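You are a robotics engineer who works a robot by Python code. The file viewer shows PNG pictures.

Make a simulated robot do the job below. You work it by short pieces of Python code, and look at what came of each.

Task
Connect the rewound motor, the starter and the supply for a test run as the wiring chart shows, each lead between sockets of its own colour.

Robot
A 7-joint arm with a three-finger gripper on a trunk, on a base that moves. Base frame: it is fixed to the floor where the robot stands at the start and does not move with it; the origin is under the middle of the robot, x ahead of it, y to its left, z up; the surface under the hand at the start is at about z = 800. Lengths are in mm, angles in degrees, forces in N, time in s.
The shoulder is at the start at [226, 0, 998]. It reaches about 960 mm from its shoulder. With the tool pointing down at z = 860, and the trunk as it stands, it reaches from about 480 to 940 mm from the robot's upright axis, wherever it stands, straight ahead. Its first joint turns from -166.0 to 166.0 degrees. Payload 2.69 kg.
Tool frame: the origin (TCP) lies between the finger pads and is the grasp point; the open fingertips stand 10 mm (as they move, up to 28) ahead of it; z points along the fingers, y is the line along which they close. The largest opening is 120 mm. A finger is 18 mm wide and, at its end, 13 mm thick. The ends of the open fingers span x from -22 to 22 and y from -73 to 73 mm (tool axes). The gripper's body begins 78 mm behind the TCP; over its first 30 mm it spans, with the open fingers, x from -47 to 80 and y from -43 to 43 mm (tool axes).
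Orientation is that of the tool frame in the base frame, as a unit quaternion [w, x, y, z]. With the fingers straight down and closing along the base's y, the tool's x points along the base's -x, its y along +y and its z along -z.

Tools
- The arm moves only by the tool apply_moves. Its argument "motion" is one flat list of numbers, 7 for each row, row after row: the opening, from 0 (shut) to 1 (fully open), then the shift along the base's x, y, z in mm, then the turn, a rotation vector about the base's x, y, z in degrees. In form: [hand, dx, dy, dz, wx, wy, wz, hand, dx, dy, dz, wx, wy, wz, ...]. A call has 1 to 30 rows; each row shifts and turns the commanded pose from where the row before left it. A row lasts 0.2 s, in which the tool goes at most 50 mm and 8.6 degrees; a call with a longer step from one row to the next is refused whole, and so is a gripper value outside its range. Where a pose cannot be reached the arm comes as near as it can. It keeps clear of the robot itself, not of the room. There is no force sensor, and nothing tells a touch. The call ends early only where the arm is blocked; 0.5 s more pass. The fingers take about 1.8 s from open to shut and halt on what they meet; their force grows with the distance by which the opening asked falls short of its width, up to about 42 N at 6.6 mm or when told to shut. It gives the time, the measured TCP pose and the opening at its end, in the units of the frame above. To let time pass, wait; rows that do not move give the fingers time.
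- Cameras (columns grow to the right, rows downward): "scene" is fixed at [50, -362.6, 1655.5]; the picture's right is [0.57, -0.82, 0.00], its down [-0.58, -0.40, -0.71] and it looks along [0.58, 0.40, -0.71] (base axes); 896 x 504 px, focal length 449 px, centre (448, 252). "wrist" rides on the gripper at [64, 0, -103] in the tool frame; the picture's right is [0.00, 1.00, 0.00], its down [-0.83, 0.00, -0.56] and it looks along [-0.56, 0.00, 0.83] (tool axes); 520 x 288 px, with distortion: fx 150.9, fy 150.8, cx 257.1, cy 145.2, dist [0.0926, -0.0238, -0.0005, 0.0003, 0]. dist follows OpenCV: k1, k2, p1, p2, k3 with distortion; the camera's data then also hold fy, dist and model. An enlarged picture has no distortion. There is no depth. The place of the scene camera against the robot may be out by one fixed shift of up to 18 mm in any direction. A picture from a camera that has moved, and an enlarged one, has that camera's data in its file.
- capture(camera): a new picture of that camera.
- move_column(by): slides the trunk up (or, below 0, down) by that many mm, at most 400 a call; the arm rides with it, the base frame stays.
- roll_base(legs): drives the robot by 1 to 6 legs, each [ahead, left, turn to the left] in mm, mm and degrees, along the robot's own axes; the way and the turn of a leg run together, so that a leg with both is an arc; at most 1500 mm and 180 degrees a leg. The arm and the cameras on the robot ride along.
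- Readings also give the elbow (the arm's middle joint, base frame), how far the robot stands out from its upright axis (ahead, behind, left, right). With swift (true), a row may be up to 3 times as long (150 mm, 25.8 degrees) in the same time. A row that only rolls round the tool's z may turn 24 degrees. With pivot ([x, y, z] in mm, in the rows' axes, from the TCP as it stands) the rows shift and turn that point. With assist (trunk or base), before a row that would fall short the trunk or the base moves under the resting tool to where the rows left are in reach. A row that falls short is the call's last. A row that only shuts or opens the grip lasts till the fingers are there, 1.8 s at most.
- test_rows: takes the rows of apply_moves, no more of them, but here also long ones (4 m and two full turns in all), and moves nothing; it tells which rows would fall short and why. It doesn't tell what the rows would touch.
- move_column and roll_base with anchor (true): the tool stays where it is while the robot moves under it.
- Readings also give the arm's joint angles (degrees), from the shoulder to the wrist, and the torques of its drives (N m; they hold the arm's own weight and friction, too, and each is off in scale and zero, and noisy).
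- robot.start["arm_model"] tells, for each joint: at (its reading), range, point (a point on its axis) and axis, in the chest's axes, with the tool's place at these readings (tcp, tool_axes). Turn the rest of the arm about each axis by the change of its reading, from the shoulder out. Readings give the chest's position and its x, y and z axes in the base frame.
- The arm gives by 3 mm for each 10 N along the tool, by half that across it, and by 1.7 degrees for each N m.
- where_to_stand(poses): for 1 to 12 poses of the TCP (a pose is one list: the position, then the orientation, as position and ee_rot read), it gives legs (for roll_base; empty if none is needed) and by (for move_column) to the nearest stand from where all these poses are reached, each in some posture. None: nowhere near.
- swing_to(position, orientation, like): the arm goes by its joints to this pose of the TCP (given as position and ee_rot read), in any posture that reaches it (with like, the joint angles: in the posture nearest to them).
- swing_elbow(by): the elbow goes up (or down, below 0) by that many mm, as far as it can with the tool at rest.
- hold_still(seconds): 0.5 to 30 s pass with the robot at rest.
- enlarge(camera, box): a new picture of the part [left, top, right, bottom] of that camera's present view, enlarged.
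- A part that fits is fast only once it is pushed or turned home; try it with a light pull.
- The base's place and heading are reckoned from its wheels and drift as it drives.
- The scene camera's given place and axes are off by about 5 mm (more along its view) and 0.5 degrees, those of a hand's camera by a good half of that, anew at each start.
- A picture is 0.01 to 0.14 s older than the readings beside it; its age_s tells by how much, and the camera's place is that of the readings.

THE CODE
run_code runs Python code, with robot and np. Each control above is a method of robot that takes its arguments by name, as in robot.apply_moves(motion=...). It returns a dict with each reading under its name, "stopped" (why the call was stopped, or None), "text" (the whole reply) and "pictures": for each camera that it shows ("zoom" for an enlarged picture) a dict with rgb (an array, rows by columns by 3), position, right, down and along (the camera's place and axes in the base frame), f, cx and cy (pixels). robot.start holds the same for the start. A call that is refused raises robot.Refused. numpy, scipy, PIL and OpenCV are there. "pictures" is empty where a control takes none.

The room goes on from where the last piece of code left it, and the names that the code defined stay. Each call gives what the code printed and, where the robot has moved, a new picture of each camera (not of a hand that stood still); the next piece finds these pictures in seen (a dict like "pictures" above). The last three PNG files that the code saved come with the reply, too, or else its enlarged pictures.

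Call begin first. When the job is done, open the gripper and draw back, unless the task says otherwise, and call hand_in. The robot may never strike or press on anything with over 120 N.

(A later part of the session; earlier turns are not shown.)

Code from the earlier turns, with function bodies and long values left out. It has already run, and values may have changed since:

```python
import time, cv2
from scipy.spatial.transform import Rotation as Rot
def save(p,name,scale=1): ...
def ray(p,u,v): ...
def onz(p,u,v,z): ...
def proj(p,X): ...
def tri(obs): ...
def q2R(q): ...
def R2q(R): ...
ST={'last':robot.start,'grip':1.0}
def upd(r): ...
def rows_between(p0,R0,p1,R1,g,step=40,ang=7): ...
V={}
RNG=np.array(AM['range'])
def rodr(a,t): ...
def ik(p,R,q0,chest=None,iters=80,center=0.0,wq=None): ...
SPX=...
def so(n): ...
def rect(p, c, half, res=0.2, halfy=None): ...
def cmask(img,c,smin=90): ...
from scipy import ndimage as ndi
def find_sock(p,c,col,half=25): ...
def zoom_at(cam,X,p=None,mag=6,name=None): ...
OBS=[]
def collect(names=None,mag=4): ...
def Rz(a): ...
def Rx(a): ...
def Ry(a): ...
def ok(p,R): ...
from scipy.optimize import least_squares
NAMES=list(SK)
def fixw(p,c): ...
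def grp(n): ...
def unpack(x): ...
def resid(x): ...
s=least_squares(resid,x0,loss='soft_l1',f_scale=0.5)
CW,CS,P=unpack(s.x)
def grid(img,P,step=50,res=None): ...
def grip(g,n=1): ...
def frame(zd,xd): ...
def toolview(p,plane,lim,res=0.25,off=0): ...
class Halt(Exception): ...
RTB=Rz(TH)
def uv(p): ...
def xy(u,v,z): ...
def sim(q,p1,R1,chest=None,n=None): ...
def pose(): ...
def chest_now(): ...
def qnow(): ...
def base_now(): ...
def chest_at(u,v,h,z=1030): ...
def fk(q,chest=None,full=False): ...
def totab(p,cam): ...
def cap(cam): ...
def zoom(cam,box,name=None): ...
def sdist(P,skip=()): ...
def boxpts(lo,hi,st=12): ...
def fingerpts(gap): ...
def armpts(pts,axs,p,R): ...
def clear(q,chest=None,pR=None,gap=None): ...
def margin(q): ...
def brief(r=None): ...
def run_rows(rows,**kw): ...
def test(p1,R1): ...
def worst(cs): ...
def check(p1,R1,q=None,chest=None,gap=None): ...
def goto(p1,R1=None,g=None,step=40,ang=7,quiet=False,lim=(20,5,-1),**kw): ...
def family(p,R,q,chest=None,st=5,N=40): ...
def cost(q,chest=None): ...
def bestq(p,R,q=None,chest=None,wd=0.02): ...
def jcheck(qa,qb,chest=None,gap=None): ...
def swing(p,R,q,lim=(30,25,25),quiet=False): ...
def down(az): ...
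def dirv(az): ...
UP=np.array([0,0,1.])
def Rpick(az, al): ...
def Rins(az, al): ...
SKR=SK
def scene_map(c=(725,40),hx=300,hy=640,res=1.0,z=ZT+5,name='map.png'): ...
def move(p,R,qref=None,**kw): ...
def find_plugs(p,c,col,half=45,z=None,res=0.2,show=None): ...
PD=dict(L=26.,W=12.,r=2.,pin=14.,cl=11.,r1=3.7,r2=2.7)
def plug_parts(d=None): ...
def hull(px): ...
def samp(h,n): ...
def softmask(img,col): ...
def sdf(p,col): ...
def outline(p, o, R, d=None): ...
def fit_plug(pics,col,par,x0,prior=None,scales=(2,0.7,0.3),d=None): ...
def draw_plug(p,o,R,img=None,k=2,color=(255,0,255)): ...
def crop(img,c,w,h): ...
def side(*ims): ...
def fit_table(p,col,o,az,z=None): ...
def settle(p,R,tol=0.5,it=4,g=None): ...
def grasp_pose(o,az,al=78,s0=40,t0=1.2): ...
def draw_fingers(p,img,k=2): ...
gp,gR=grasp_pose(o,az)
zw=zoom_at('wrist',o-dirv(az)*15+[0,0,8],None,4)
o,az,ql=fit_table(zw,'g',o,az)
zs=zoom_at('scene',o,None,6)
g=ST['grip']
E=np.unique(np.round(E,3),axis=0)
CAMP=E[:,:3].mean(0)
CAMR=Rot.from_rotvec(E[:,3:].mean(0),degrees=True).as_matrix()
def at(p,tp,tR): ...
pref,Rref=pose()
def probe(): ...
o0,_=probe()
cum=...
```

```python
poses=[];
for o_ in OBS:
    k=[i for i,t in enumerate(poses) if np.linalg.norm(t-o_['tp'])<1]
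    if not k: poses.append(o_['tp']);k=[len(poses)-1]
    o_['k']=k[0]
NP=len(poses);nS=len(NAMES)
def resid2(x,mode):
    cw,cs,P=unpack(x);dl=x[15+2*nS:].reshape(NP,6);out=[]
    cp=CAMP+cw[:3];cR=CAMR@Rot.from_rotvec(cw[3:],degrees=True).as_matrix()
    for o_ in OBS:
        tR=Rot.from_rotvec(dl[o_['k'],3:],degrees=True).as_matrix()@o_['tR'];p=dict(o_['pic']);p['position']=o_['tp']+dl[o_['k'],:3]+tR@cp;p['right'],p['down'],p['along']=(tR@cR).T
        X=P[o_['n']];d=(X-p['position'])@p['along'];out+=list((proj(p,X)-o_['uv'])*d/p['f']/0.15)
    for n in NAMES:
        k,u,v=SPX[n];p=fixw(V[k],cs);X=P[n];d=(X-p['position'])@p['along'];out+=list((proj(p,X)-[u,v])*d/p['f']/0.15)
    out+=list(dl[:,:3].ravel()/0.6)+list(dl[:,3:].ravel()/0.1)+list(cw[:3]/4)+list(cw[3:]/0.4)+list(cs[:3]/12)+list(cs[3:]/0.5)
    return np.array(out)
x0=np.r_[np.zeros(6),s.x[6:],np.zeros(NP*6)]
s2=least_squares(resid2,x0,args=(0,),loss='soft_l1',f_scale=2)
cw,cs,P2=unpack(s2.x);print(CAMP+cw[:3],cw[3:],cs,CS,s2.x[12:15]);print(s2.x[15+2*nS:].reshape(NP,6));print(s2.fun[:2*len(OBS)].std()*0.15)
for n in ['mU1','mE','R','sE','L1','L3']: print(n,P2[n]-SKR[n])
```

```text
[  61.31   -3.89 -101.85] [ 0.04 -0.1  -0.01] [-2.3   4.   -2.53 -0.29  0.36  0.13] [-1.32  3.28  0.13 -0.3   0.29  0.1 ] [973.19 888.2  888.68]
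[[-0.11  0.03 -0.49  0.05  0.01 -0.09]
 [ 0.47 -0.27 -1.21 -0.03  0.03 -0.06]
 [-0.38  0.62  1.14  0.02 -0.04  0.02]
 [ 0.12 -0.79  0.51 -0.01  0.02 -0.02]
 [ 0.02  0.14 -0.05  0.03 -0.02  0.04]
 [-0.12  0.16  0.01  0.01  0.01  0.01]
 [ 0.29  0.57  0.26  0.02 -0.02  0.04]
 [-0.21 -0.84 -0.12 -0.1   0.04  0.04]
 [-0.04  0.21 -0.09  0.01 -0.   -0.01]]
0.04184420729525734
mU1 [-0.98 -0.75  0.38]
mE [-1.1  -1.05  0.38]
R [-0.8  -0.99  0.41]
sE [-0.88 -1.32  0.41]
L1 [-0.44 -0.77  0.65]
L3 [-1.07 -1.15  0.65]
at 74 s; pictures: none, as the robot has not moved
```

```python
CAMP=CAMP+cw[:3];CAMR=CAMR@Rot.from_rotvec(cw[3:],degrees=True).as_matrix();CS=cs.copy();SKR=P2;SK={n:uv(P2[n]) for n in P2}
def totab(p,cam):
    if cam=='wrist': return at(p,*pose())
    q=fixw(p,CS)
    for k in ('position','right','down','along'): q[k]=RTB.T@q[k]
    return q
def settle(p,R,tol=1.0,it=3):
    p=np.array(p,float)
    for i in range(it):
        p0,R0=pose();e=p-p0;rv=Rot.from_matrix(R@R0.T).as_rotvec(degrees=True)
        if np.linalg.norm(e)<tol and np.linalg.norm(rv)<0.6: break
        if np.linalg.norm(e)>12: print(e);raise Halt('far')
        run_rows([[ST['grip'],*(e*0.75),*(rv*0.75)]])
    p0,R0=pose();return p0-p
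def nudge(d,rv=(0,0,0),n=1,g=None):
    if g is not None: ST['grip']=g
    return run_rows([[ST['grip'],*(np.array(d,float)/n),*(np.array(rv,float)/n)]]*n)
ZT=798.6;ZP=804.2
zw=zoom('wrist',[205,85,320,150])
o,az,ql=fit_table(zw,'g',o,az);print(o,az,ql)
gp,gR=grasp_pose(o,az,t0=1.0)
goto(gp+[0,0,4],gR,step=10)
zw=zoom('wrist',[205,90,320,165]);o,az,ql=fit_table(zw,'g',o,az);print(o,az,ql)
gp,gR=grasp_pose(o,az,t0=1.0);goto(gp,gR,step=3);print(pose()[0]-gp)
zw=zoom('wrist',[205,90,320,165]);o,az,ql=fit_table(zw,'g',o,az);print(o,az,ql)
save(draw_fingers(zw,draw_plug(zw,o,Rz(az))),'a.png')
zs=zoom_at('scene',o,None,6);save(crop(draw_fingers(zs,draw_plug(zs,o,Rz(az))),proj(zs,o+[0,-10,10])*2,700,500),'b.png')
```

```text
[ 779.24 -132.08  804.2 ] 79.70050266342825 0.6388888888888888
t 75.3 p [ 774.6 -154.4  834.8] z [ 0.03  0.21 -0.98] x [-0.18 -0.96 -0.21] gap 28.0 J [-6, 110, 108, 81, 75, 86, 39] elb 1136
[ 780.37 -131.68  804.2 ] 80.31830150195711 0.6285714285714286
t 76.0 p [ 775.6 -156.2  832.5] z [ 0.03  0.2  -0.98] x [-0.16 -0.97 -0.2 ] gap 28.0 J [-6, 109, 108, 81, 75, 85, 38] elb 1137
[-0.71 -0.55  0.84]
[ 780.25 -132.1   804.2 ] 80.52825003809704 0.7
at 76 s; pictures: scene, wrist, a.png, b.png
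```

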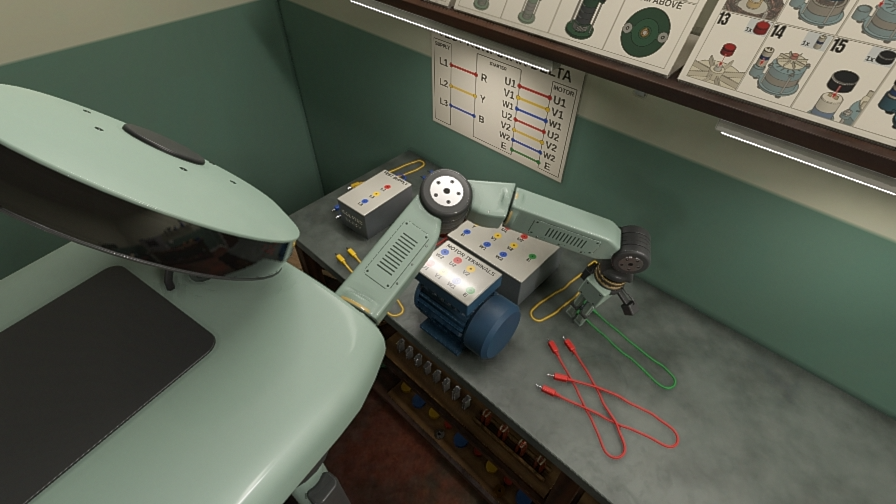

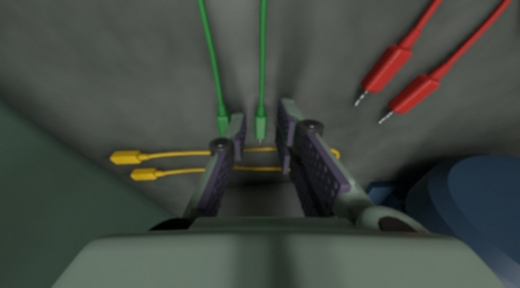

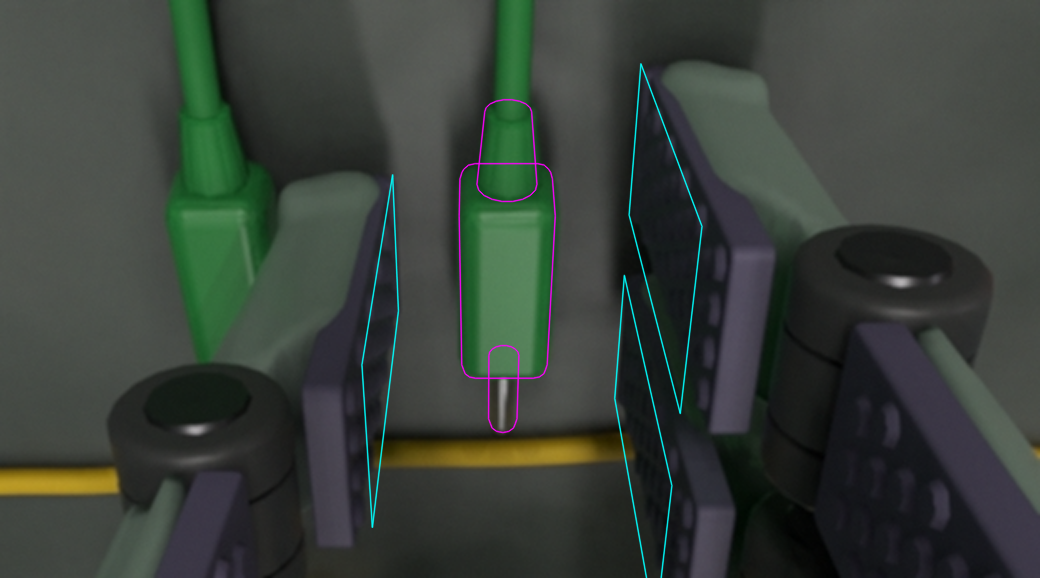

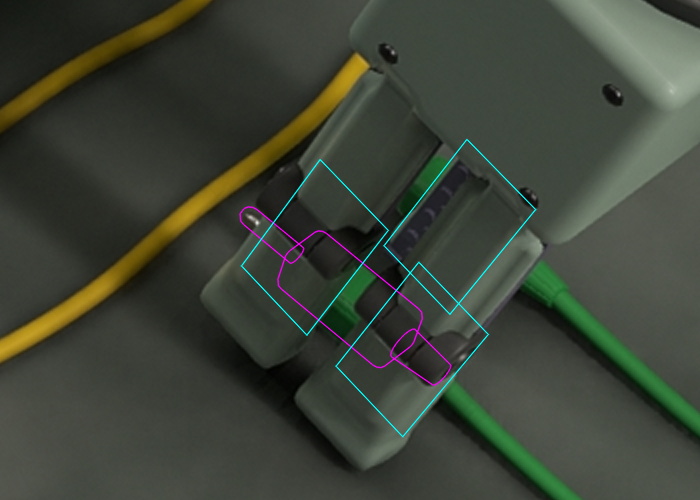

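```python
nudge([0.3,0.3,-0.8])
grip(0,2);brief()
WB=[205,90,320,165]
za=zoom('wrist',WB)
tp,tR=pose();goto(tp+[0,0,40],tR,step=15)
zb=zoom('wrist',WB)
tp,tR=pose()
zs=zoom_at('scene',tp+tR[:,2]*20,None,6)
save(side(crop(cv2.resize(za['rgb'],None,fx=2,fy=2),(510,290),500,578),crop(cv2.resize(zb['rgb'],None,fx=2,fy=2),(510,290),500,578)),'a.png');save(zs,'b.png')
```

```text
t 77.8 p [ 774.7 -157.   831.8] z [ 0.03  0.2  -0.98] x [-0.16 -0.97 -0.2 ] gap 11.9 J [-6, 109, 108, 81, 75, 85, 38] elb 1137
t 78.8 p [ 777.6 -155.5  871.8] z [ 0.03  0.2  -0.98] x [-0.16 -0.97 -0.2 ] gap 11.9 J [-6, 112, 106, 79, 73, 88, 40] elb 1152
at 79 s; pictures: scene, wrist, a.png, b.png
```

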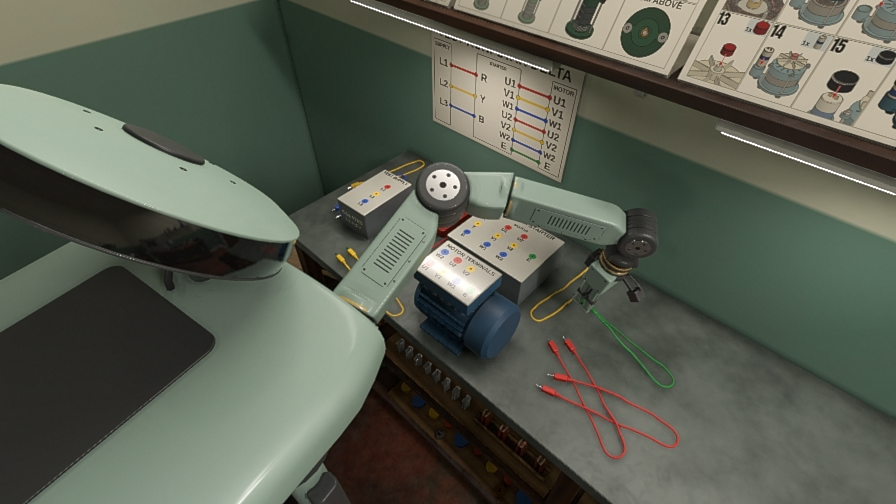

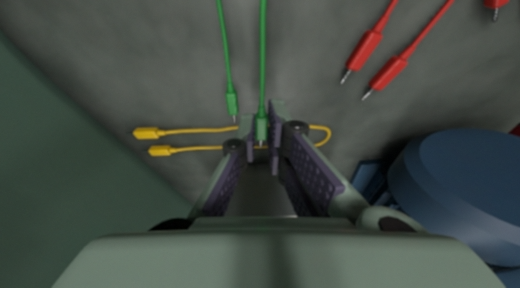

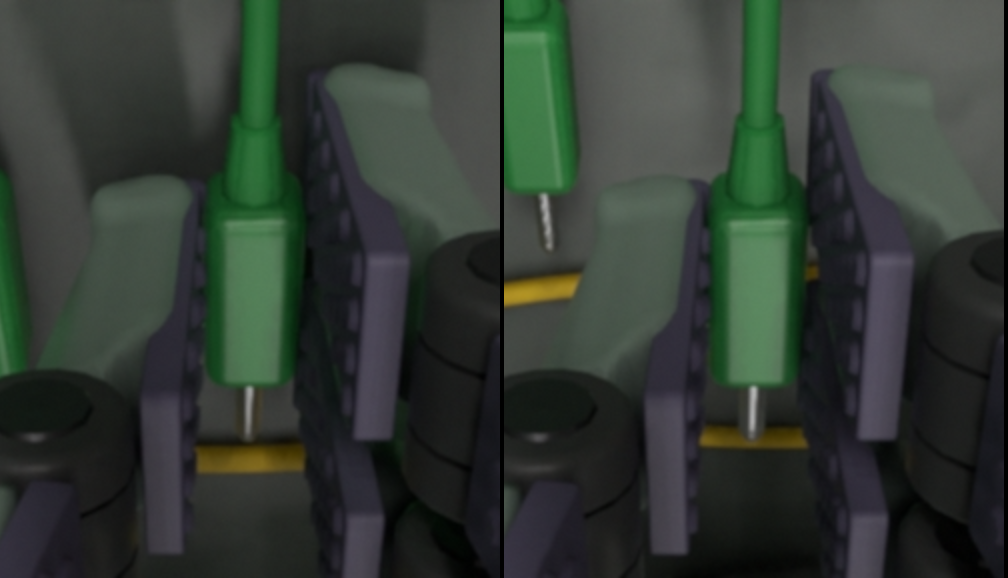

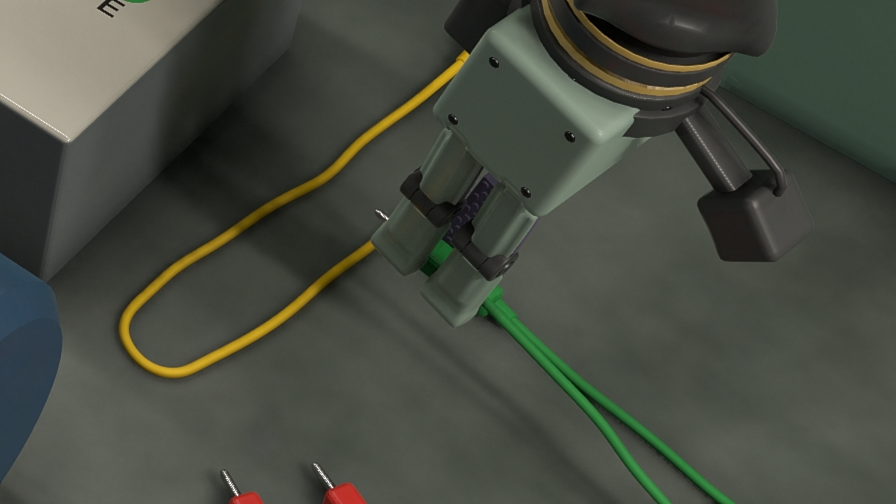

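```python
PD.update(W=10.9,L=27)
def tool_pic(p): return at(p,np.zeros(3),np.eye(3))
def nominal_hold(al,s0=40,t0=1.0):
    gp,gR=grasp_pose(np.array([0,0,5.5]),0,al,s0,t0);return gR.T@(np.array([0,0,5.5])-gp),gR.T
def fit_hand(zw,col,ho,hR,sd_t=0.7,sd_pitch=1.5):
    # x: along pin, sideways, toward palm; then roll, pitch, yaw (plug axes)
    par=lambda x:(ho+hR@x[:3],hR@Rot.from_rotvec(x[3:],degrees=True).as_matrix())
    prior=lambda x:np.array([x[2]/sd_t,x[3]/1.5,x[4]/sd_pitch,x[5]/5])*0.25
    S=tool_pic(zw)
    pr=lambda x:np.repeat(prior(x),12)*0.5
    x,ql=fit_plug([S],col,par,np.zeros(6),pr);return par(x)[0],par(x)[1],x,ql
ho,hR=nominal_hold(78);print(ho,hR)
ho,hR,x,ql=fit_hand(zb,'g',ho,hR);print(ho,x,ql)
tip=ho+hR[:,0]*14;tp,tR=pose();print('tip',tip,proj(zs,tp+tR@tip))
X,e=tri([(zs,374.5,210),(at(zb,tp,tR),*proj(tool_pic(zb),tip))]);print(tR.T@(X-tp),e)
save(draw_plug(tool_pic(zb),ho,hR),'a.png')
def ins_pose(sock,az,al,tip,h):
    R=Rins(az,al);return np.array(sock)+UP*h-R@tip,R
p,R=ins_pose(SK['sE'],-90,76.5,tip,15);print(p)
for q in family(p,R,np.array([-50,95,75,80,85,70,0.]))[::2]: print(q.round(),clear(q),round(cost(q),1),fk(q,None,True)[2][3].round())
```

```text
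[-18.06   0.    31.91] [[-0.98 -0.   -0.21]
 [-0.    1.    0.  ]
 [ 0.21  0.   -0.98]]
[-18.63   0.2   31.  ] [ 0.37  0.2   1.02 -0.35  0.21  0.06] 0.9743589743589743
tip [-32.32   0.21  33.96] [374.04 208.32]
[-31.97   0.36  33.97] [0.3296323257704427, 0.3296323257704289]
[781.37  26.11 942.55]
[-16.  48.   4.  79.  86. 114.  56.] [(-57.6, 'shaft', 8), (28.4, 'starter'), (26.6, 'starter')] 208.4 [489. 149. 813.]
[-22.  49.  15.  79.  80. 108.  57.] [(-48.4, 'shaft', 8), (28.4, 'starter'), (26.6, 'starter')] 179.3 [479. 175. 816.]
[-29.  50.  25.  79.  74. 103.  58.] [(-34.5, 'table', 6), (28.4, 'starter'), (26.6, 'starter')] 144.6 [469. 202. 824.]
[-35.  53.  36.  79.  68.  98.  60.] [(-21.9, 'table', 6), (28.4, 'starter'), (26.6, 'starter')] 117.3 [459. 228. 836.]
[-40.  57.  46.  79.  61.  93.  62.] [(-3.2, 'table', 6), (28.4, 'starter'), (26.6, 'starter')] 85.4 [450. 253. 853.]
[-45.  62.  55.  79.  54.  88.  65.] [(20.3, 'table', 6), (28.4, 'starter'), (26.6, 'starter')] 53.6 [442. 277. 875.]
[-48.  67.  65.  79.  46.  83.  69.] [(46.6, 'starter', 19), (28.4, 'starter'), (26.6, 'starter')] 26.8 [435. 297. 902.]
[-51.  73.  73.  79.  37.  79.  74.] [(46.6, 'starter', 19), (28.4, 'starter'), (26.6, 'starter')] 26.8 [430. 313. 932.]
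[-52.  79.  81.  79.  28.  76.  80.] [(46.6, 'starter', 19), (28.4, 'starter'), (26.6, 'starter')] 26.8 [428. 324. 965.]
[-53.  85.  89.  79.  19.  73.  86.] [(46.6, 'starter', 19), (28.4, 'starter'), (26.6, 'starter')] 26.8 [427. 330. 999.]
[-52.  91.  96.  79.  10.  72.  92.] [(46.6, 'starter', 19), (28.4, 'starter'), (26.6, 'starter')] 26.8 [ 429.  330. 1033.]
[-51.  97. 104.  79.   0.  71.  98.] [(46.6, 'starter', 19), (28.4, 'starter'), (26.6, 'starter')] 26.8 [ 433.  325. 1066.]
[-49. 103. 112.  79.  -9.  71. 105.] [(46.6, 'starter', 19), (28.4, 'starter'), (26.6, 'starter')] 26.9 [ 439.  315. 1097.]
[-47. 108. 120.  79. -18.  73. 111.] [(46.6, 'starter', 19), (28.4, 'starter'), (26.6, 'starter')] 28.9 [ 446.  300. 1126.]
[-43. 113. 128.  79. -27.  75. 116.] [(46.6, 'starter', 19), (28.4, 'starter'), (26.6, 'starter')] 33.8 [ 455.  281. 1151.]
[-39. 118. 137.  79. -35.  78. 121.] [(46.6, 'starter', 19), (28.4, 'starter'), (26.6, 'starter')] 46.4 [ 465.  259. 1173.]
[-34. 121. 147.  79. -43.  82. 126.] [(46.6, 'starter', 19), (28.4, 'starter'), (26.6, 'starter')] 68.7 [ 476.  235. 1190.]
at 79 s; pictures: a.png
```

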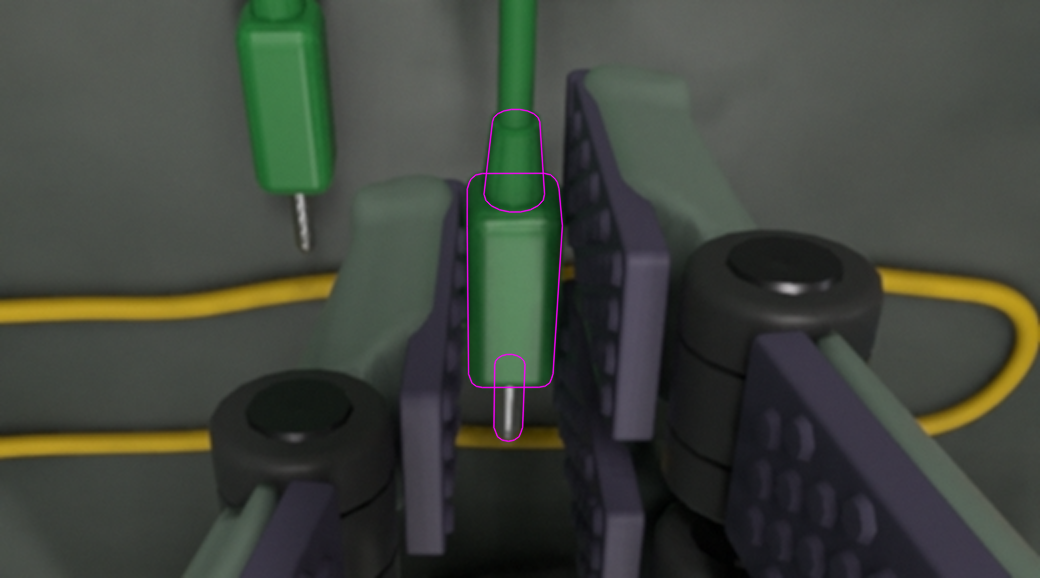

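```python
def cost(q,chest=None):
    m=np.minimum(q-RNG[:,0],RNG[:,1]-q);p,R,pts,axs=fk(q,chest,True);P,r=armpts(pts,axs,p,R);d,w=sdist(P[:13]);c=(d-r[:13]).min()
    return (np.maximum(0,22-m)**2).sum()/20+max(0,130-c)**2/200+max(0,18-abs(q[5]))**2/30+max(0,-q[0]-80)*max(0,q[1]-104)/10
def plan(wps,q=None,chest=None,start=None,hop=130,hang=35,gap=None,verbose=True):
    if q is None: q=qnow();p0,R0=pose()
    else: q=np.array(q,float);p0,R0=fk(q,chest)
    out=[]
    for wp in wps:
        p1,R1=np.array(wp[0],float),wp[1];rv=Rot.from_matrix(R1@R0.T).as_rotvec();n=int(max(1,np.ceil(np.linalg.norm(p1-p0)/hop),np.ceil(np.degrees(np.linalg.norm(rv))/hang)))
        for i in range(1,n+1):
            p,R=p0+(p1-p0)*i/n,Rot.from_rotvec(rv*i/n).as_matrix()@R0
            q2=bestq(p,R,q,chest,wd=0.1)
            if q2 is None: print('no ik at',p.round(),q.round());return None
            w=jcheck(q,q2,chest,gap);out.append((p,R,q2,w))
            if verbose: print(p.round(),q2.round().astype(int).tolist(),[(float(a[0]),a[1]) for a in w],'elb',fk(q2,chest,True)[2][3].round())
            q=q2
        p0,R0=p1,R1
    return out
def follow(pl,lim=(30,15,8)):
    if pl is None: raise Halt('no plan')
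    for p,R,q,w in pl:
        if any(w[k][0]<lim[k] for k in range(3)): print('CLEARANCE',p,w);raise Halt('clearance')
    for p,R,q,w in pl: swing(p,R,q,lim=[l-3 for l in lim],quiet=True)
    brief()
tip=np.array([-32.15,0.28,33.97])
p,R=ins_pose(SK['sE'],-90,76.5,tip,25)
tp,tR=pose()
pl=plan([(tp+[0,0,90],tR),([780,-60,1010],Rins(-90,40)),(p+[0,0,30],R),(p,R)])
follow(pl)
```

```text
[ 778. -155.  962.] [-6, 115, 97, 74, 72, 99, 43] [(99.7, 'mterm'), (110.6, 'motor'), (72.4, 'table')] elb [ 550.   84. 1176.]
[ 779. -108.  986.] [-26, 110, 85, 81, 62, 87, 46] [(105.0, 'mterm'), (128.8, 'motor'), (90.4, 'starter')] elb [ 521.  196. 1154.]
[ 780.  -60. 1010.] [-41, 105, 83, 84, 43, 75, 56] [(107.8, 'mterm'), (129.2, 'motor'), (85.2, 'starter')] elb [ 474.  274. 1128.]
[781. -17. 996.] [-49, 102, 90, 83, 23, 69, 74] [(117.8, 'motor'), (102.2, 'motor'), (74.8, 'starter')] elb [ 442.  310. 1104.]
[781.  26. 982.] [-52, 98, 98, 79, 3, 72, 93] [(86.4, 'starter'), (68.3, 'starter'), (66.5, 'starter')] elb [ 429.  327. 1073.]
[781.  26. 952.] [-52, 96, 100, 79, 4, 71, 95] [(56.4, 'starter'), (38.3, 'starter'), (36.5, 'starter')] elb [ 431.  328. 1057.]
t 87.0 p [781.1  26.3 952.6] z [-0.   -0.97 -0.23] x [-0.   -0.23  0.97] gap 11.9 J [-52, 95, 100, 79, 4, 71, 94] elb 1056
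at 87 s; pictures: scene, wrist
```

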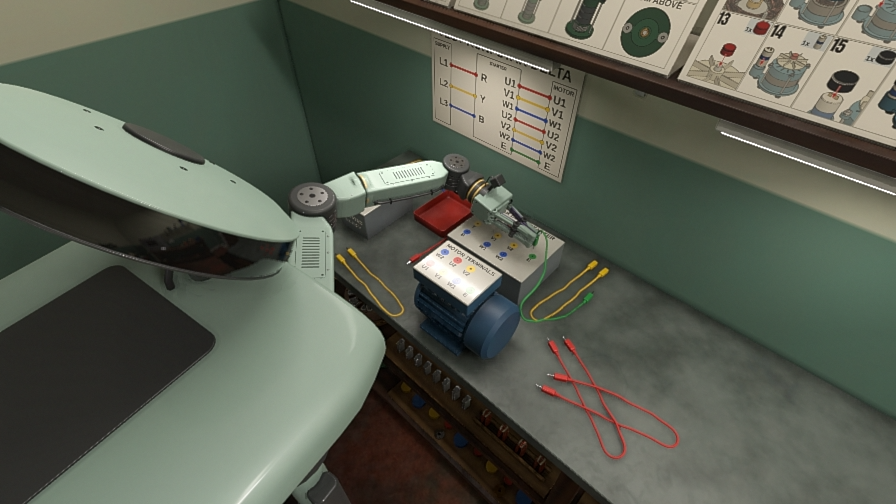

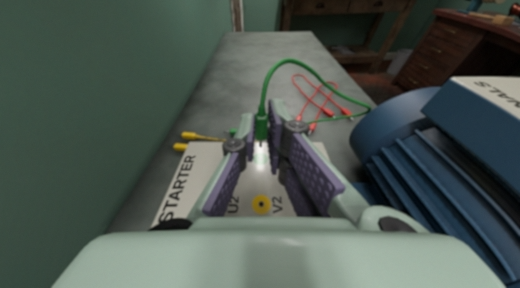

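```python
def mark(p,X,img,k=2,c=(0,255,255),s=7):
    u,v=(proj(p,X)+0.5)*k-0.5;cv2.drawMarker(img,(int(round(u)),int(round(v))),c,cv2.MARKER_CROSS,s,1);return img
def ring(p,X,img,k=2,r=9,c=(0,255,255)):
    P=np.array(X)+np.array([[np.cos(a),np.sin(a),0] for a in np.linspace(0,2*np.pi,40)])*r
    cv2.polylines(img,[(((proj(p,P)+0.5)*k-0.5)*16).astype(np.int32)],True,c,1,cv2.LINE_AA,4);return img
def up(p,k=2): return cv2.resize(np.ascontiguousarray(p['rgb']),None,fx=k,fy=k,interpolation=cv2.INTER_CUBIC)
WB2=[218,118,304,166]
def look(n,name='a.png',model=True):
    tp,tR=pose();zw=zoom('wrist',[210,112,314,170]);zs=zoom_at('scene',SK[n]+[0,0,15],SC0,6)
    a=up(zw,2);b=up(zs,3)
    if model:
        ring(zw,SK[n],a,2);mark(zw,tp+tR@tip,a,2,(255,0,255));ring(zs,SK[n],b,3);mark(zs,tp+tR@tip,b,3,(255,0,255))
    save(side(crop(a,(520,290),440,578),crop(b,proj(zs,SK[n]+[0,0,22])*3,620,578)),name);return zw,zs
SC0=cap('scene')
zw,zs=look('sE')
zoom('scene',[480,215,630,335],'b.png')
```

```text
at 87 s; pictures: a.png, b.png
```

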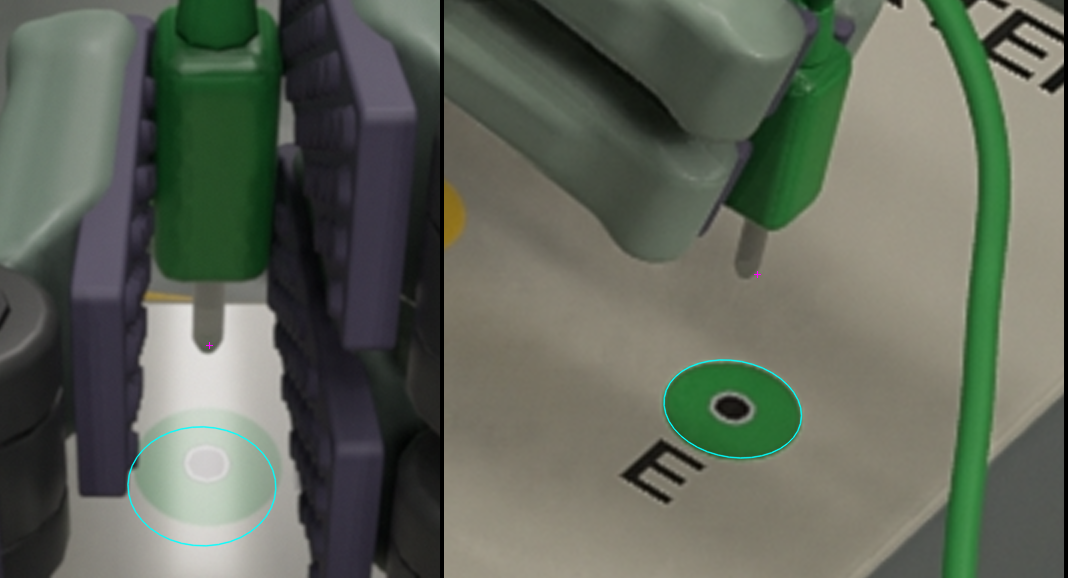

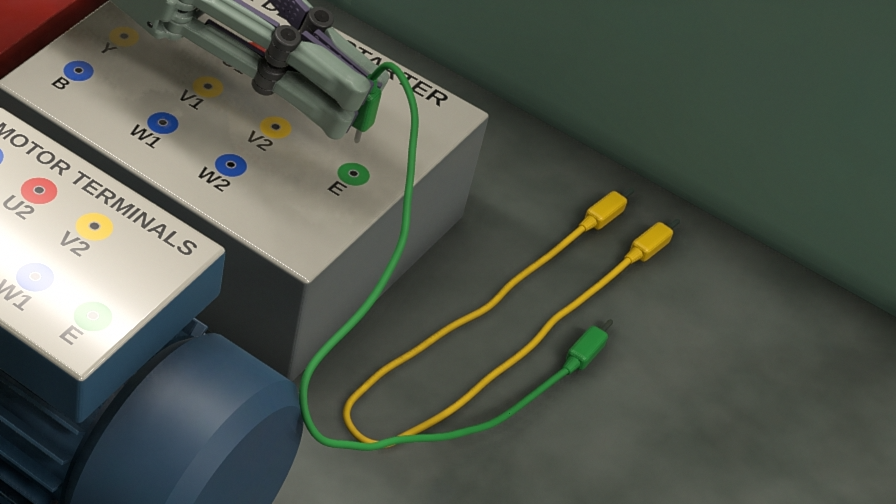

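```python
src3=r'''
def edge_shift(p,px,nr,rng=12,wt=None,cap_=9,sig=0.8):
    I=ndi.gaussian_filter(p['rgb'].astype(float),(sig,sig,0));gy,gx=np.gradient(I,axis=(0,1));wt=np.ones(len(px)) if wt is None else wt
    def sc(D):
        U=px[None,:,0]+D[:,None,0];W=px[None,:,1]+D[:,None,1];n2=0;t2=0
        for c in range(3):
            a=ndi.map_coordinates(gx[...,c],[W,U],order=1,mode='nearest');b=ndi.map_coordinates(gy[...,c],[W,U],order=1,mode='nearest')
            n2=n2+(a*nr[:,0]+b*nr[:,1])**2;t2=t2+(a*nr[:,1]-b*nr[:,0])**2
        g=np.sqrt(n2+t2)+1e-6
        return ((g/(g+cap_))*(2*n2/g**2-1)*wt).sum(1)/wt.sum()
    a=np.arange(-rng,rng+.1,1.0);D=np.stack(np.meshgrid(a,a),-1).reshape(-1,2);s=sc(D);d=D[s.argmax()]
    a=np.arange(-1,1.01,0.125);D=d+np.stack(np.meshgrid(a,a),-1).reshape(-1,2);s=sc(D);return D[s.argmax()],float(s.max())
def normals(px):
    t=np.roll(px,-1,0)-np.roll(px,1,0);t/=np.linalg.norm(t,axis=1)[:,None]+1e-9;return np.c_[t[:,1],-t[:,0]]
def meas_sock(p,X,rng=16):
    a=np.linspace(0,2*np.pi,48,endpoint=False);C=np.c_[np.cos(a),np.sin(a),0*a];P=[];N=[];W=[]
    for r,w in ((9,1),(3.0,0.5),(2.3,0.5)):
        px=proj(p,X+C*r);P.append(px);N.append(normals(px));W.append(np.full(48,w))
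    d,s=edge_shift(p,np.vstack(P),np.vstack(N),rng,np.concatenate(W));return proj(p,X)+d,s
def meas_pin(p,o,R,rng=9,body_w=0.35):
    body,cone,pin=plug_parts();hb=hull(proj(p,body@R.T+o));hp=hull(proj(p,pin@R.T+o))
    a=samp(hp,70);na=normals(a);m=np.array([cv2.pointPolygonTest(hb.astype(np.float32),(float(q[0]),float(q[1])),True)<-1.5 for q in a])
    b=samp(hb,70);nb=normals(b)
    d,s=edge_shift(p,np.vstack([a[m],b]),np.vstack([na[m],nb]),rng,np.r_[np.ones(m.sum()),np.full(70,body_w)]);return proj(p,o+R[:,0]*14)+d,s
HOLD={}
def measure(n,name='a.png',scene=True,bias=np.zeros(3),rng=16,srng=9):
    """returns pin tip minus socket centre (bench axes), and the reading's bias"""
    tp,tR=pose();ho,hR=HOLD['o'],HOLD['R'];tip=ho+hR[:,0]*14;T=tp+tR@tip;X=SK[n]
    zw=zoom('wrist',[210,112,314,170]);uw,sw=meas_sock(zw,X-bias,rng);kw=((X-zw['position'])@zw['along'])/zw['f']
    if scene:
        zs=zoom_at('scene',X+[0,0,15],SC0,6);us,ss=meas_pin(zs,tp+bias+tR@ho,tR@hR,srng);ks=((X-zs['position'])@zs['along'])/zs['f']
    def res(d):
        r=list((proj(zw,X-d)-uw)*kw/0.15)+list((d-bias)/(2.5 if scene else 1.0))
        if scene: r+=list((proj(zs,T+d)-us)*ks/0.35)
        return np.array(r)
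    s=least_squares(res,bias);d=s.x
    if name:
        a=up(zw,2);ring(zw,X-d,a,2);ring(zw,X-d,a,2,2.3);draw_plug(zw,tp+tR@ho,tR@hR,a,2);ims=[crop(a,(520,290),360,578)]
        if scene:
            b=up(zs,3);ring(zs,X,b,3);draw_plug(zs,tp+d+tR@ho,tR@hR,b,3);ims.append(crop(b,proj(zs,(X+T)/2+[0,0,12])*3,480,578))
        save(side(*ims),name)
    print('tip-sock',(T+d-X).round(2),'bias',d.round(2),'scores',round(sw,2),round(ss,2) if scene else None,'res',(s.fun[5:]*0.35).round(2))
    return T+d-X,d
'''
open('lib3.py','w').write(src3);exec(src3)
HOLD.update(o=tip-hR[:,0]*14,R=hR)
e,bias=measure('sE','a.png')
nudge([-e[0],-e[1],-(e[2]-8)],n=3)
e,bias=measure('sE','b.png',bias=bias)
```

```text
tip-sock [ 0.34  1.8  23.66] bias [ 0.74  1.76 -1.61] scores 0.39 0.5 res [ 0.32 -0.14]
tip-sock [0.2  0.4  9.52] bias [ 1.49  2.04 -0.8 ] scores 0.28 0.47 res [-0.13  0.08]
at 89 s; pictures: scene, wrist, a.png, b.png
```

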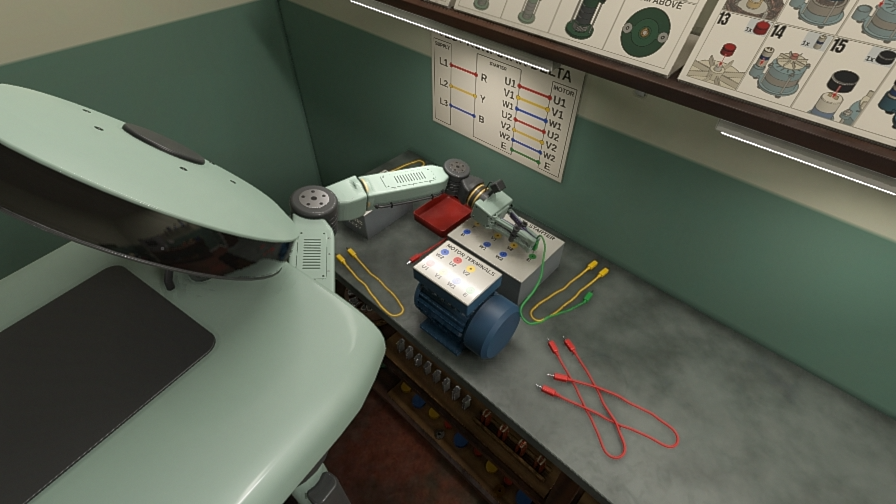

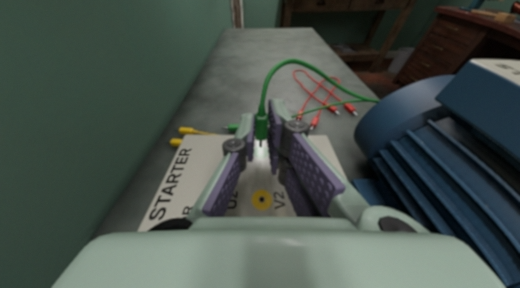

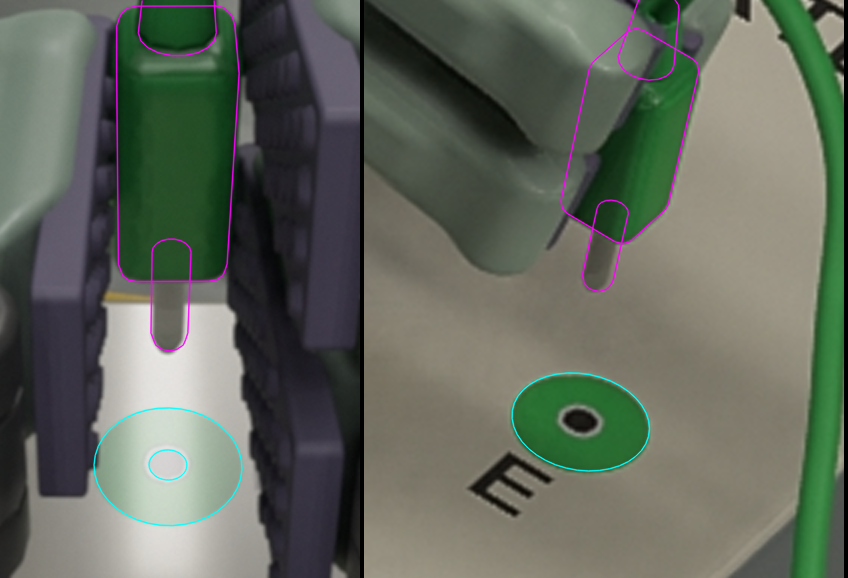

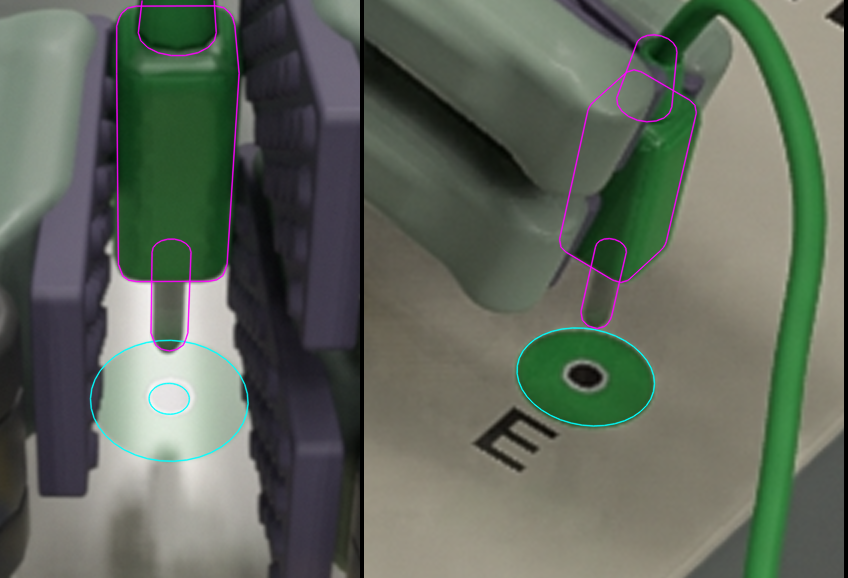

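```python
nudge([-e[0],-e[1],-(e[2]-3.5)],n=2)
e,bias=measure('sE','a.png',bias=bias,rng=8,srng=5)
print(ST['last']['joint torques'])
if np.hypot(*e[:2])<1.0:
    nudge([-e[0],-e[1],-e[2]],n=2); nudge([0,0,-5],n=3);brief();print(ST['last']['joint torques'])
    look('sE','b.png')
```

```text
tip-sock [-0.44 -0.28  3.32] bias [ 0.23  1.47 -0.1 ] scores 0.11 0.2 res [-0.22  0.11]
[-0.13, 18.77, -9.0, 0.76, -1.62, -0.04, 0.13]
t 91.1 p [781.6  24.  924. ] z [-0.   -0.97 -0.23] x [ 0.   -0.23  0.97] gap 11.9 J [-52, 92, 101, 79, 6, 70, 96] elb 1037
[0.27, 17.76, -6.76, 0.52, -0.62, 0.05, 0.11]
at 91 s; pictures: scene, wrist, a.png, b.png
```

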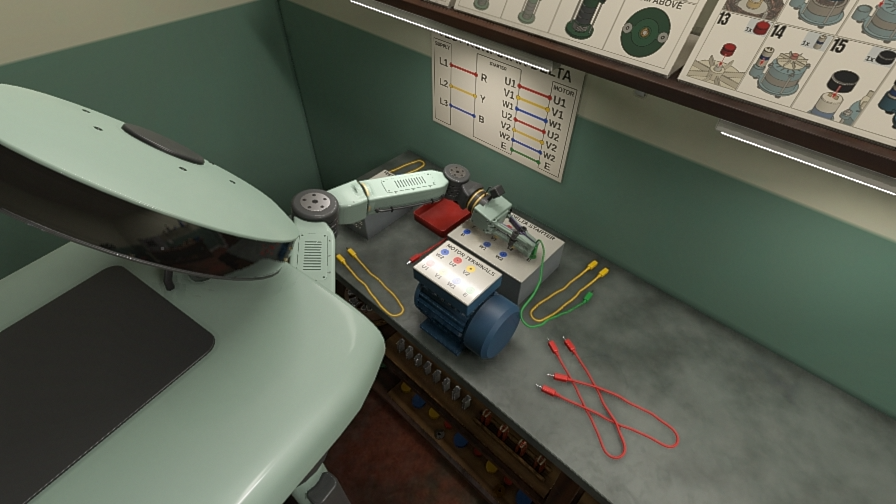

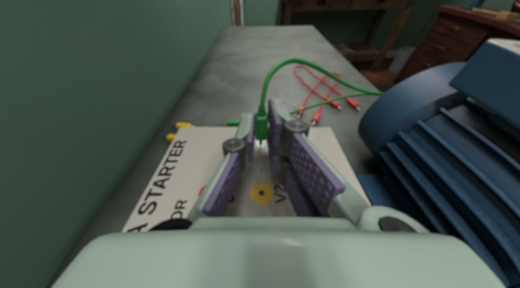

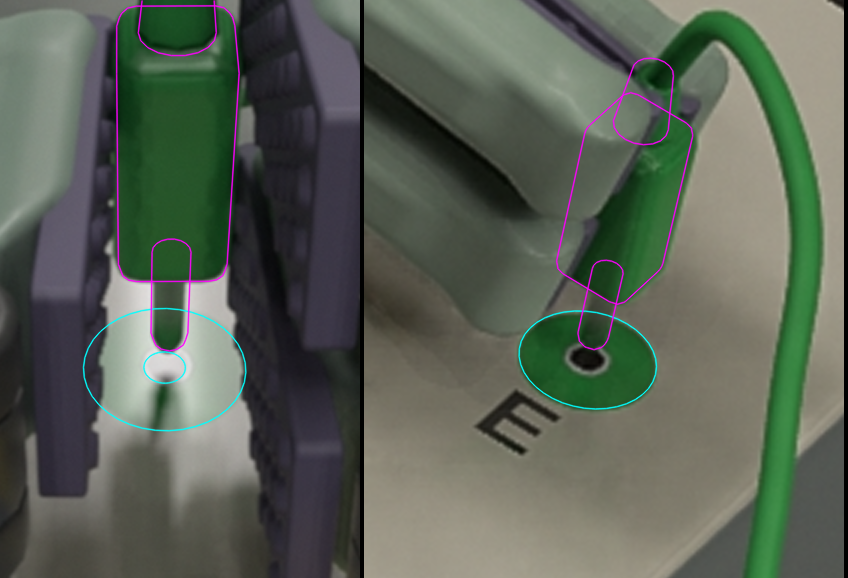

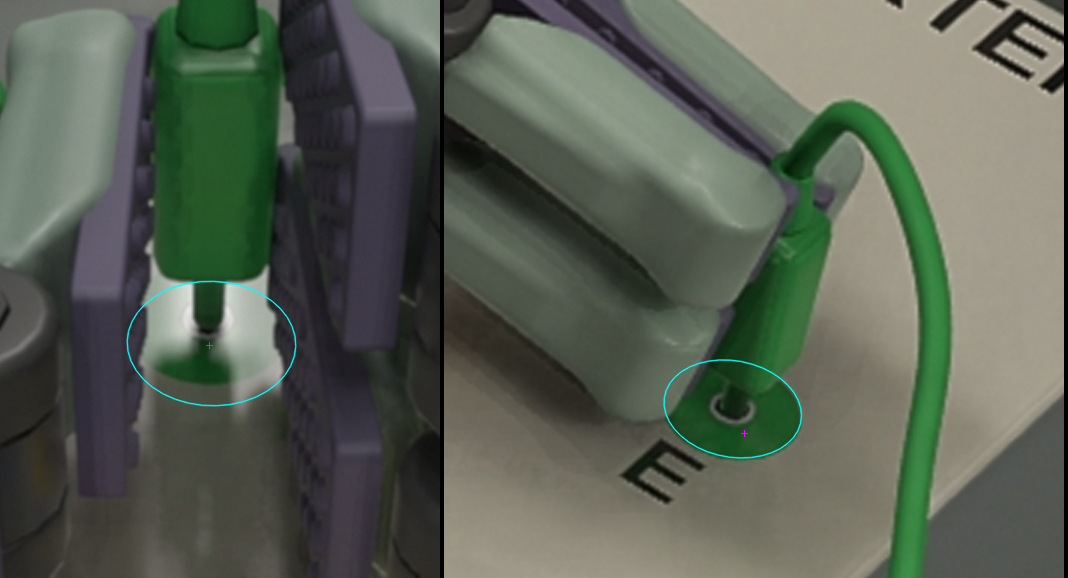

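```python
def wrench_z(t0):
    # rough upward force at the plug from the change of the drive torques
    p,R,pts,axs=fk(qnow(),None,True);X=p+R@HOLD['o'];J=np.cross(axs,X-pts)/1000;dt=np.array(ST['last']['joint torques'])-t0
    return -np.linalg.lstsq(J/np.array([1,1,.7,.7,.3,.3,.3])[:,None],dt/np.array([1,1,.7,.7,.3,.3,.3]),rcond=None)[0]
T0q=np.array([-0.13, 18.77, -9.0, 0.76, -1.62, -0.04, 0.13])
def depth(n,bias):
    tp,tR=pose();return SK[n][2]-(tp+bias+tR@(HOLD['o']+HOLD['R'][:,0]*14))[2]
for i in range(4):
    nudge([0,0,-2]);print(round(depth('sE',bias),1),wrench_z(T0q).round(1),ST['last']['joint torques'])
look('sE','b.png',False)
```

```text
5.8 [0.7 0.2 4.2] [0.13, 17.27, -7.03, 0.93, -0.56, 0.07, 0.12]
7.1 [1.7 0.4 5.3] [0.62, 17.27, -6.25, 1.07, -0.33, 0.35, 0.1]
6.9 [2.  0.5 7.3] [0.77, 16.64, -5.26, 1.16, 0.16, 0.39, 0.1]
8.0 [ 0.4  2.2 10. ] [1.8, 15.72, -4.04, 1.02, 0.57, -0.08, 0.07]
at 93 s; pictures: scene, wrist, b.png
```

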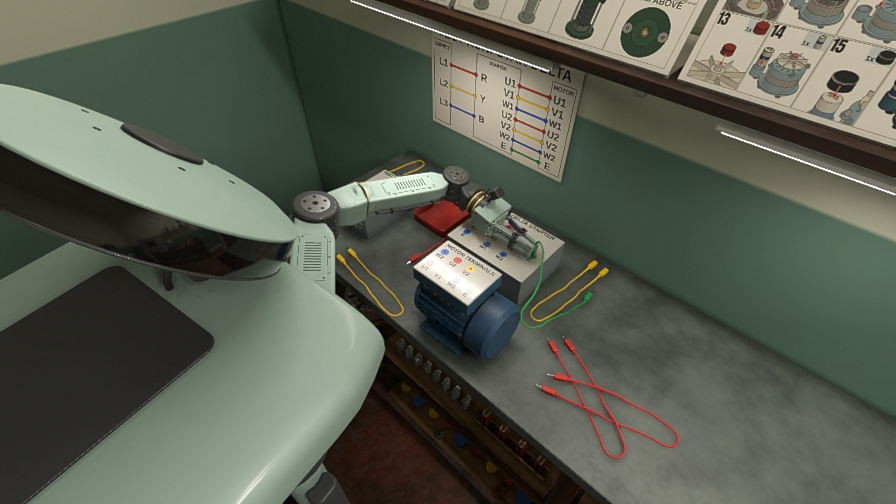

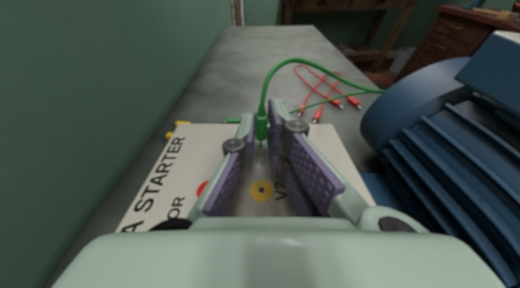

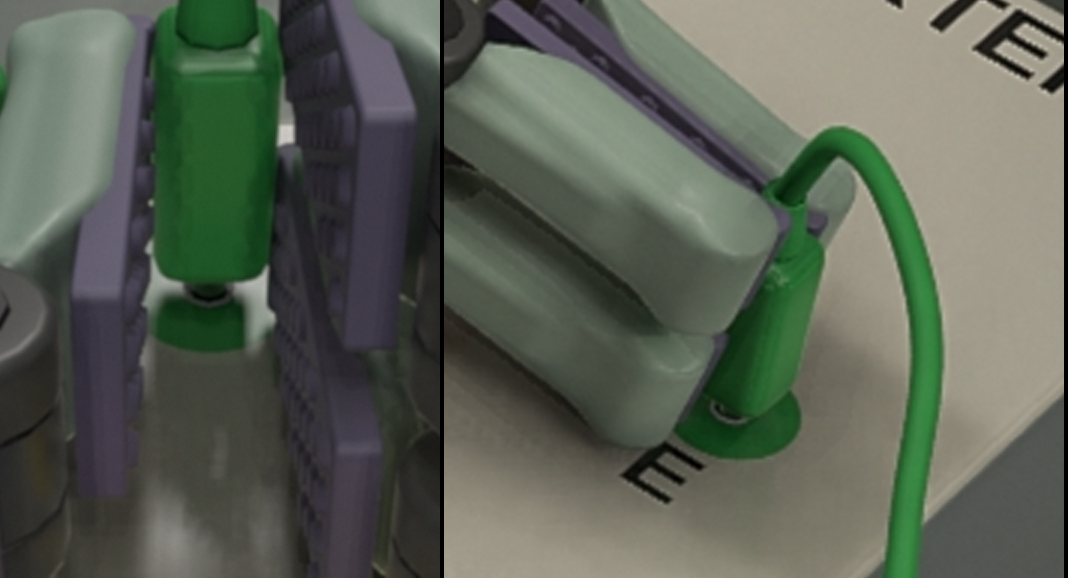

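```python
def lowest(zs):
    tp,tR=pose();return {k:round(float((tp+bias+tR@np.array(v))[2]-zs),1) for k,v in dict(finger=[-22,0,28],palm=[-28,0,-80],box=[-47,0,-90]).items()},round(float(np.degrees(np.arccos(-tR[2,2]))),1)
brief();print(lowest(SK['sE'][2]))
tp,tR=pose();zoom_at('scene',tp-tR[:,2]*70,SC0,6,'a.png')
for i in range(2):
    nudge([0,0,-1.5]);print(round(depth('sE',bias),1),wrench_z(T0q).round(1),ST['last']['joint torques'],lowest(SK['sE'][2]))
look('sE','b.png',False)
```

```text
t 92.8 p [781.3  24.  919.3] z [ 0.   -0.97 -0.22] x [-0.   -0.22  0.97] gap 11.9 J [-52, 92, 101, 79, 6, 70, 96] elb 1032
({'finger': 3.3, 'palm': 21.7, 'box': 5.4}, 77.0)
9.0 [ 0.5  2.7 10.1] [1.65, 16.34, -4.08, 1.69, 0.63, -0.15, 0.06] ({'finger': 2.2, 'palm': 20.5, 'box': 4.2}, 77.1)
9.1 [ 0.7  3.2 13. ] [2.02, 14.78, -2.67, 1.72, 1.23, -0.11, 0.23] ({'finger': 2.1, 'palm': 20.2, 'box': 3.9}, 77.2)
at 94 s; pictures: scene, wrist, a.png, b.png
```

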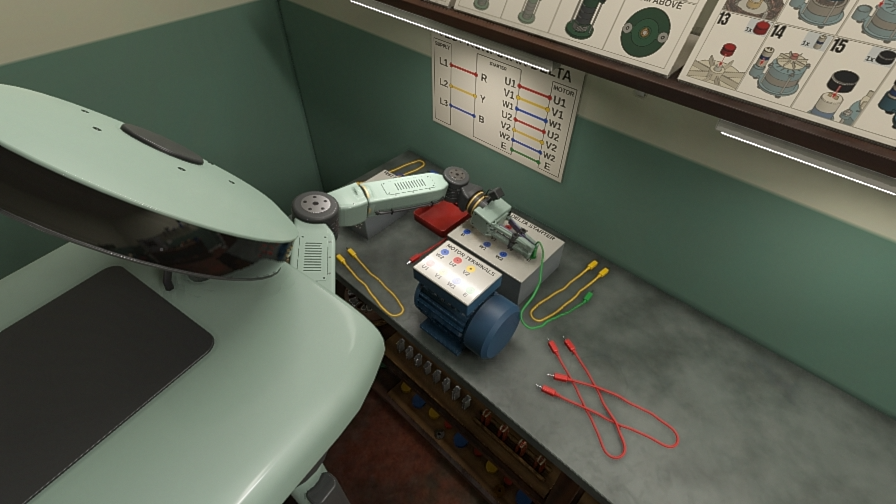

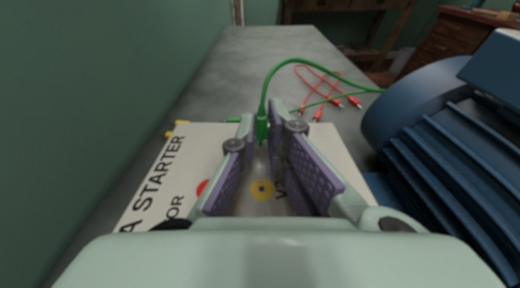

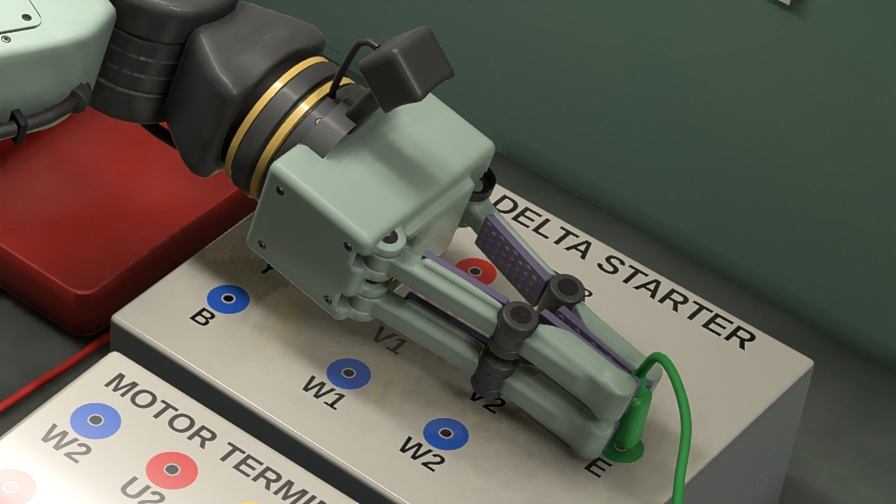

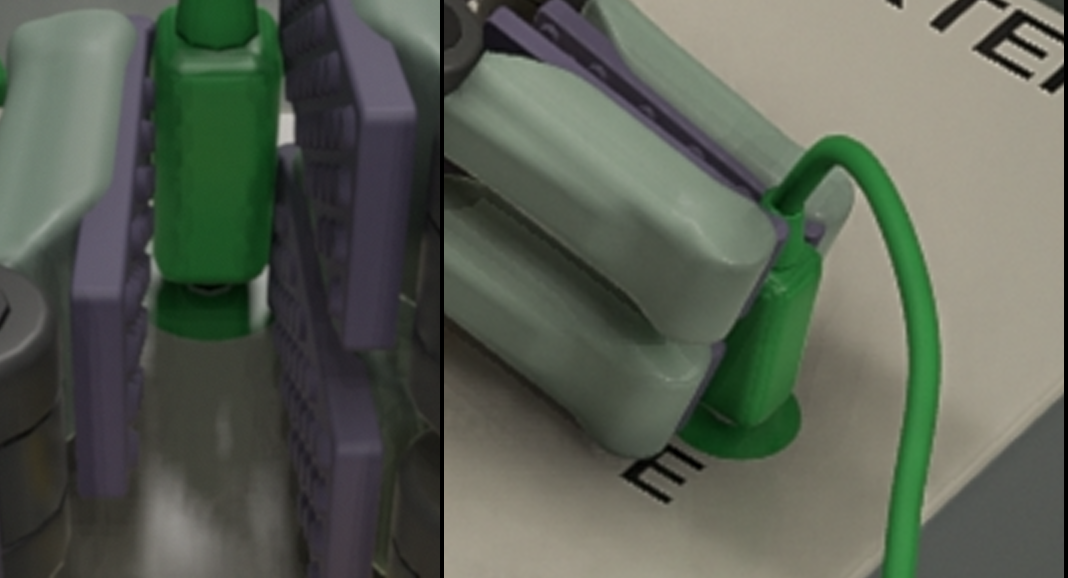

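```python
nudge([0,0,6],n=2);print(round(depth('sE',bias),1),wrench_z(T0q).round(1))
dep=depth('sE',bias)
grip(20/120);
def plug_height(n,col,name=None,h0=3):
    """height of the plug's front face above the panel, from the scene camera"""
    zs=zoom_at('scene',SK[n]+[0,0,15],SC0,6);return zs
def regrip_pose(n,az,al,h,sc=1.5,tc=3):
    R=Rins(az,al);C=SK[n]+UP*(h+sc)+dirv(az)*tc
    return C-R@[-22,0,28],R
p,R=regrip_pose('sE',-90,76.5,14-dep);print(p-bias-pose()[0])
nudge(p-bias-pose()[0],n=2);brief()
look('sE','a.png',False)
grip(0,2);brief();print(wrench_z(T0q).round(1))
look('sE','b.png',False)
```

```text
9.0 [0.2 2.2 2.9]
[-1.27 -4.47  4.58]
t 95.8 p [779.2  19.1 922.5] z [-0.   -0.97 -0.23] x [ 0.   -0.23  0.97] gap 19.9 J [-52, 92, 100, 80, 7, 70, 96] elb 1036
t 96.9 p [779.3  19.  922.6] z [ 0.   -0.97 -0.23] x [ 0.   -0.23  0.97] gap 12.5 J [-52, 92, 100, 80, 7, 70, 96] elb 1036
[ 0.7 -0.1  0.7]
at 97 s; pictures: scene, wrist, a.png, b.png
```

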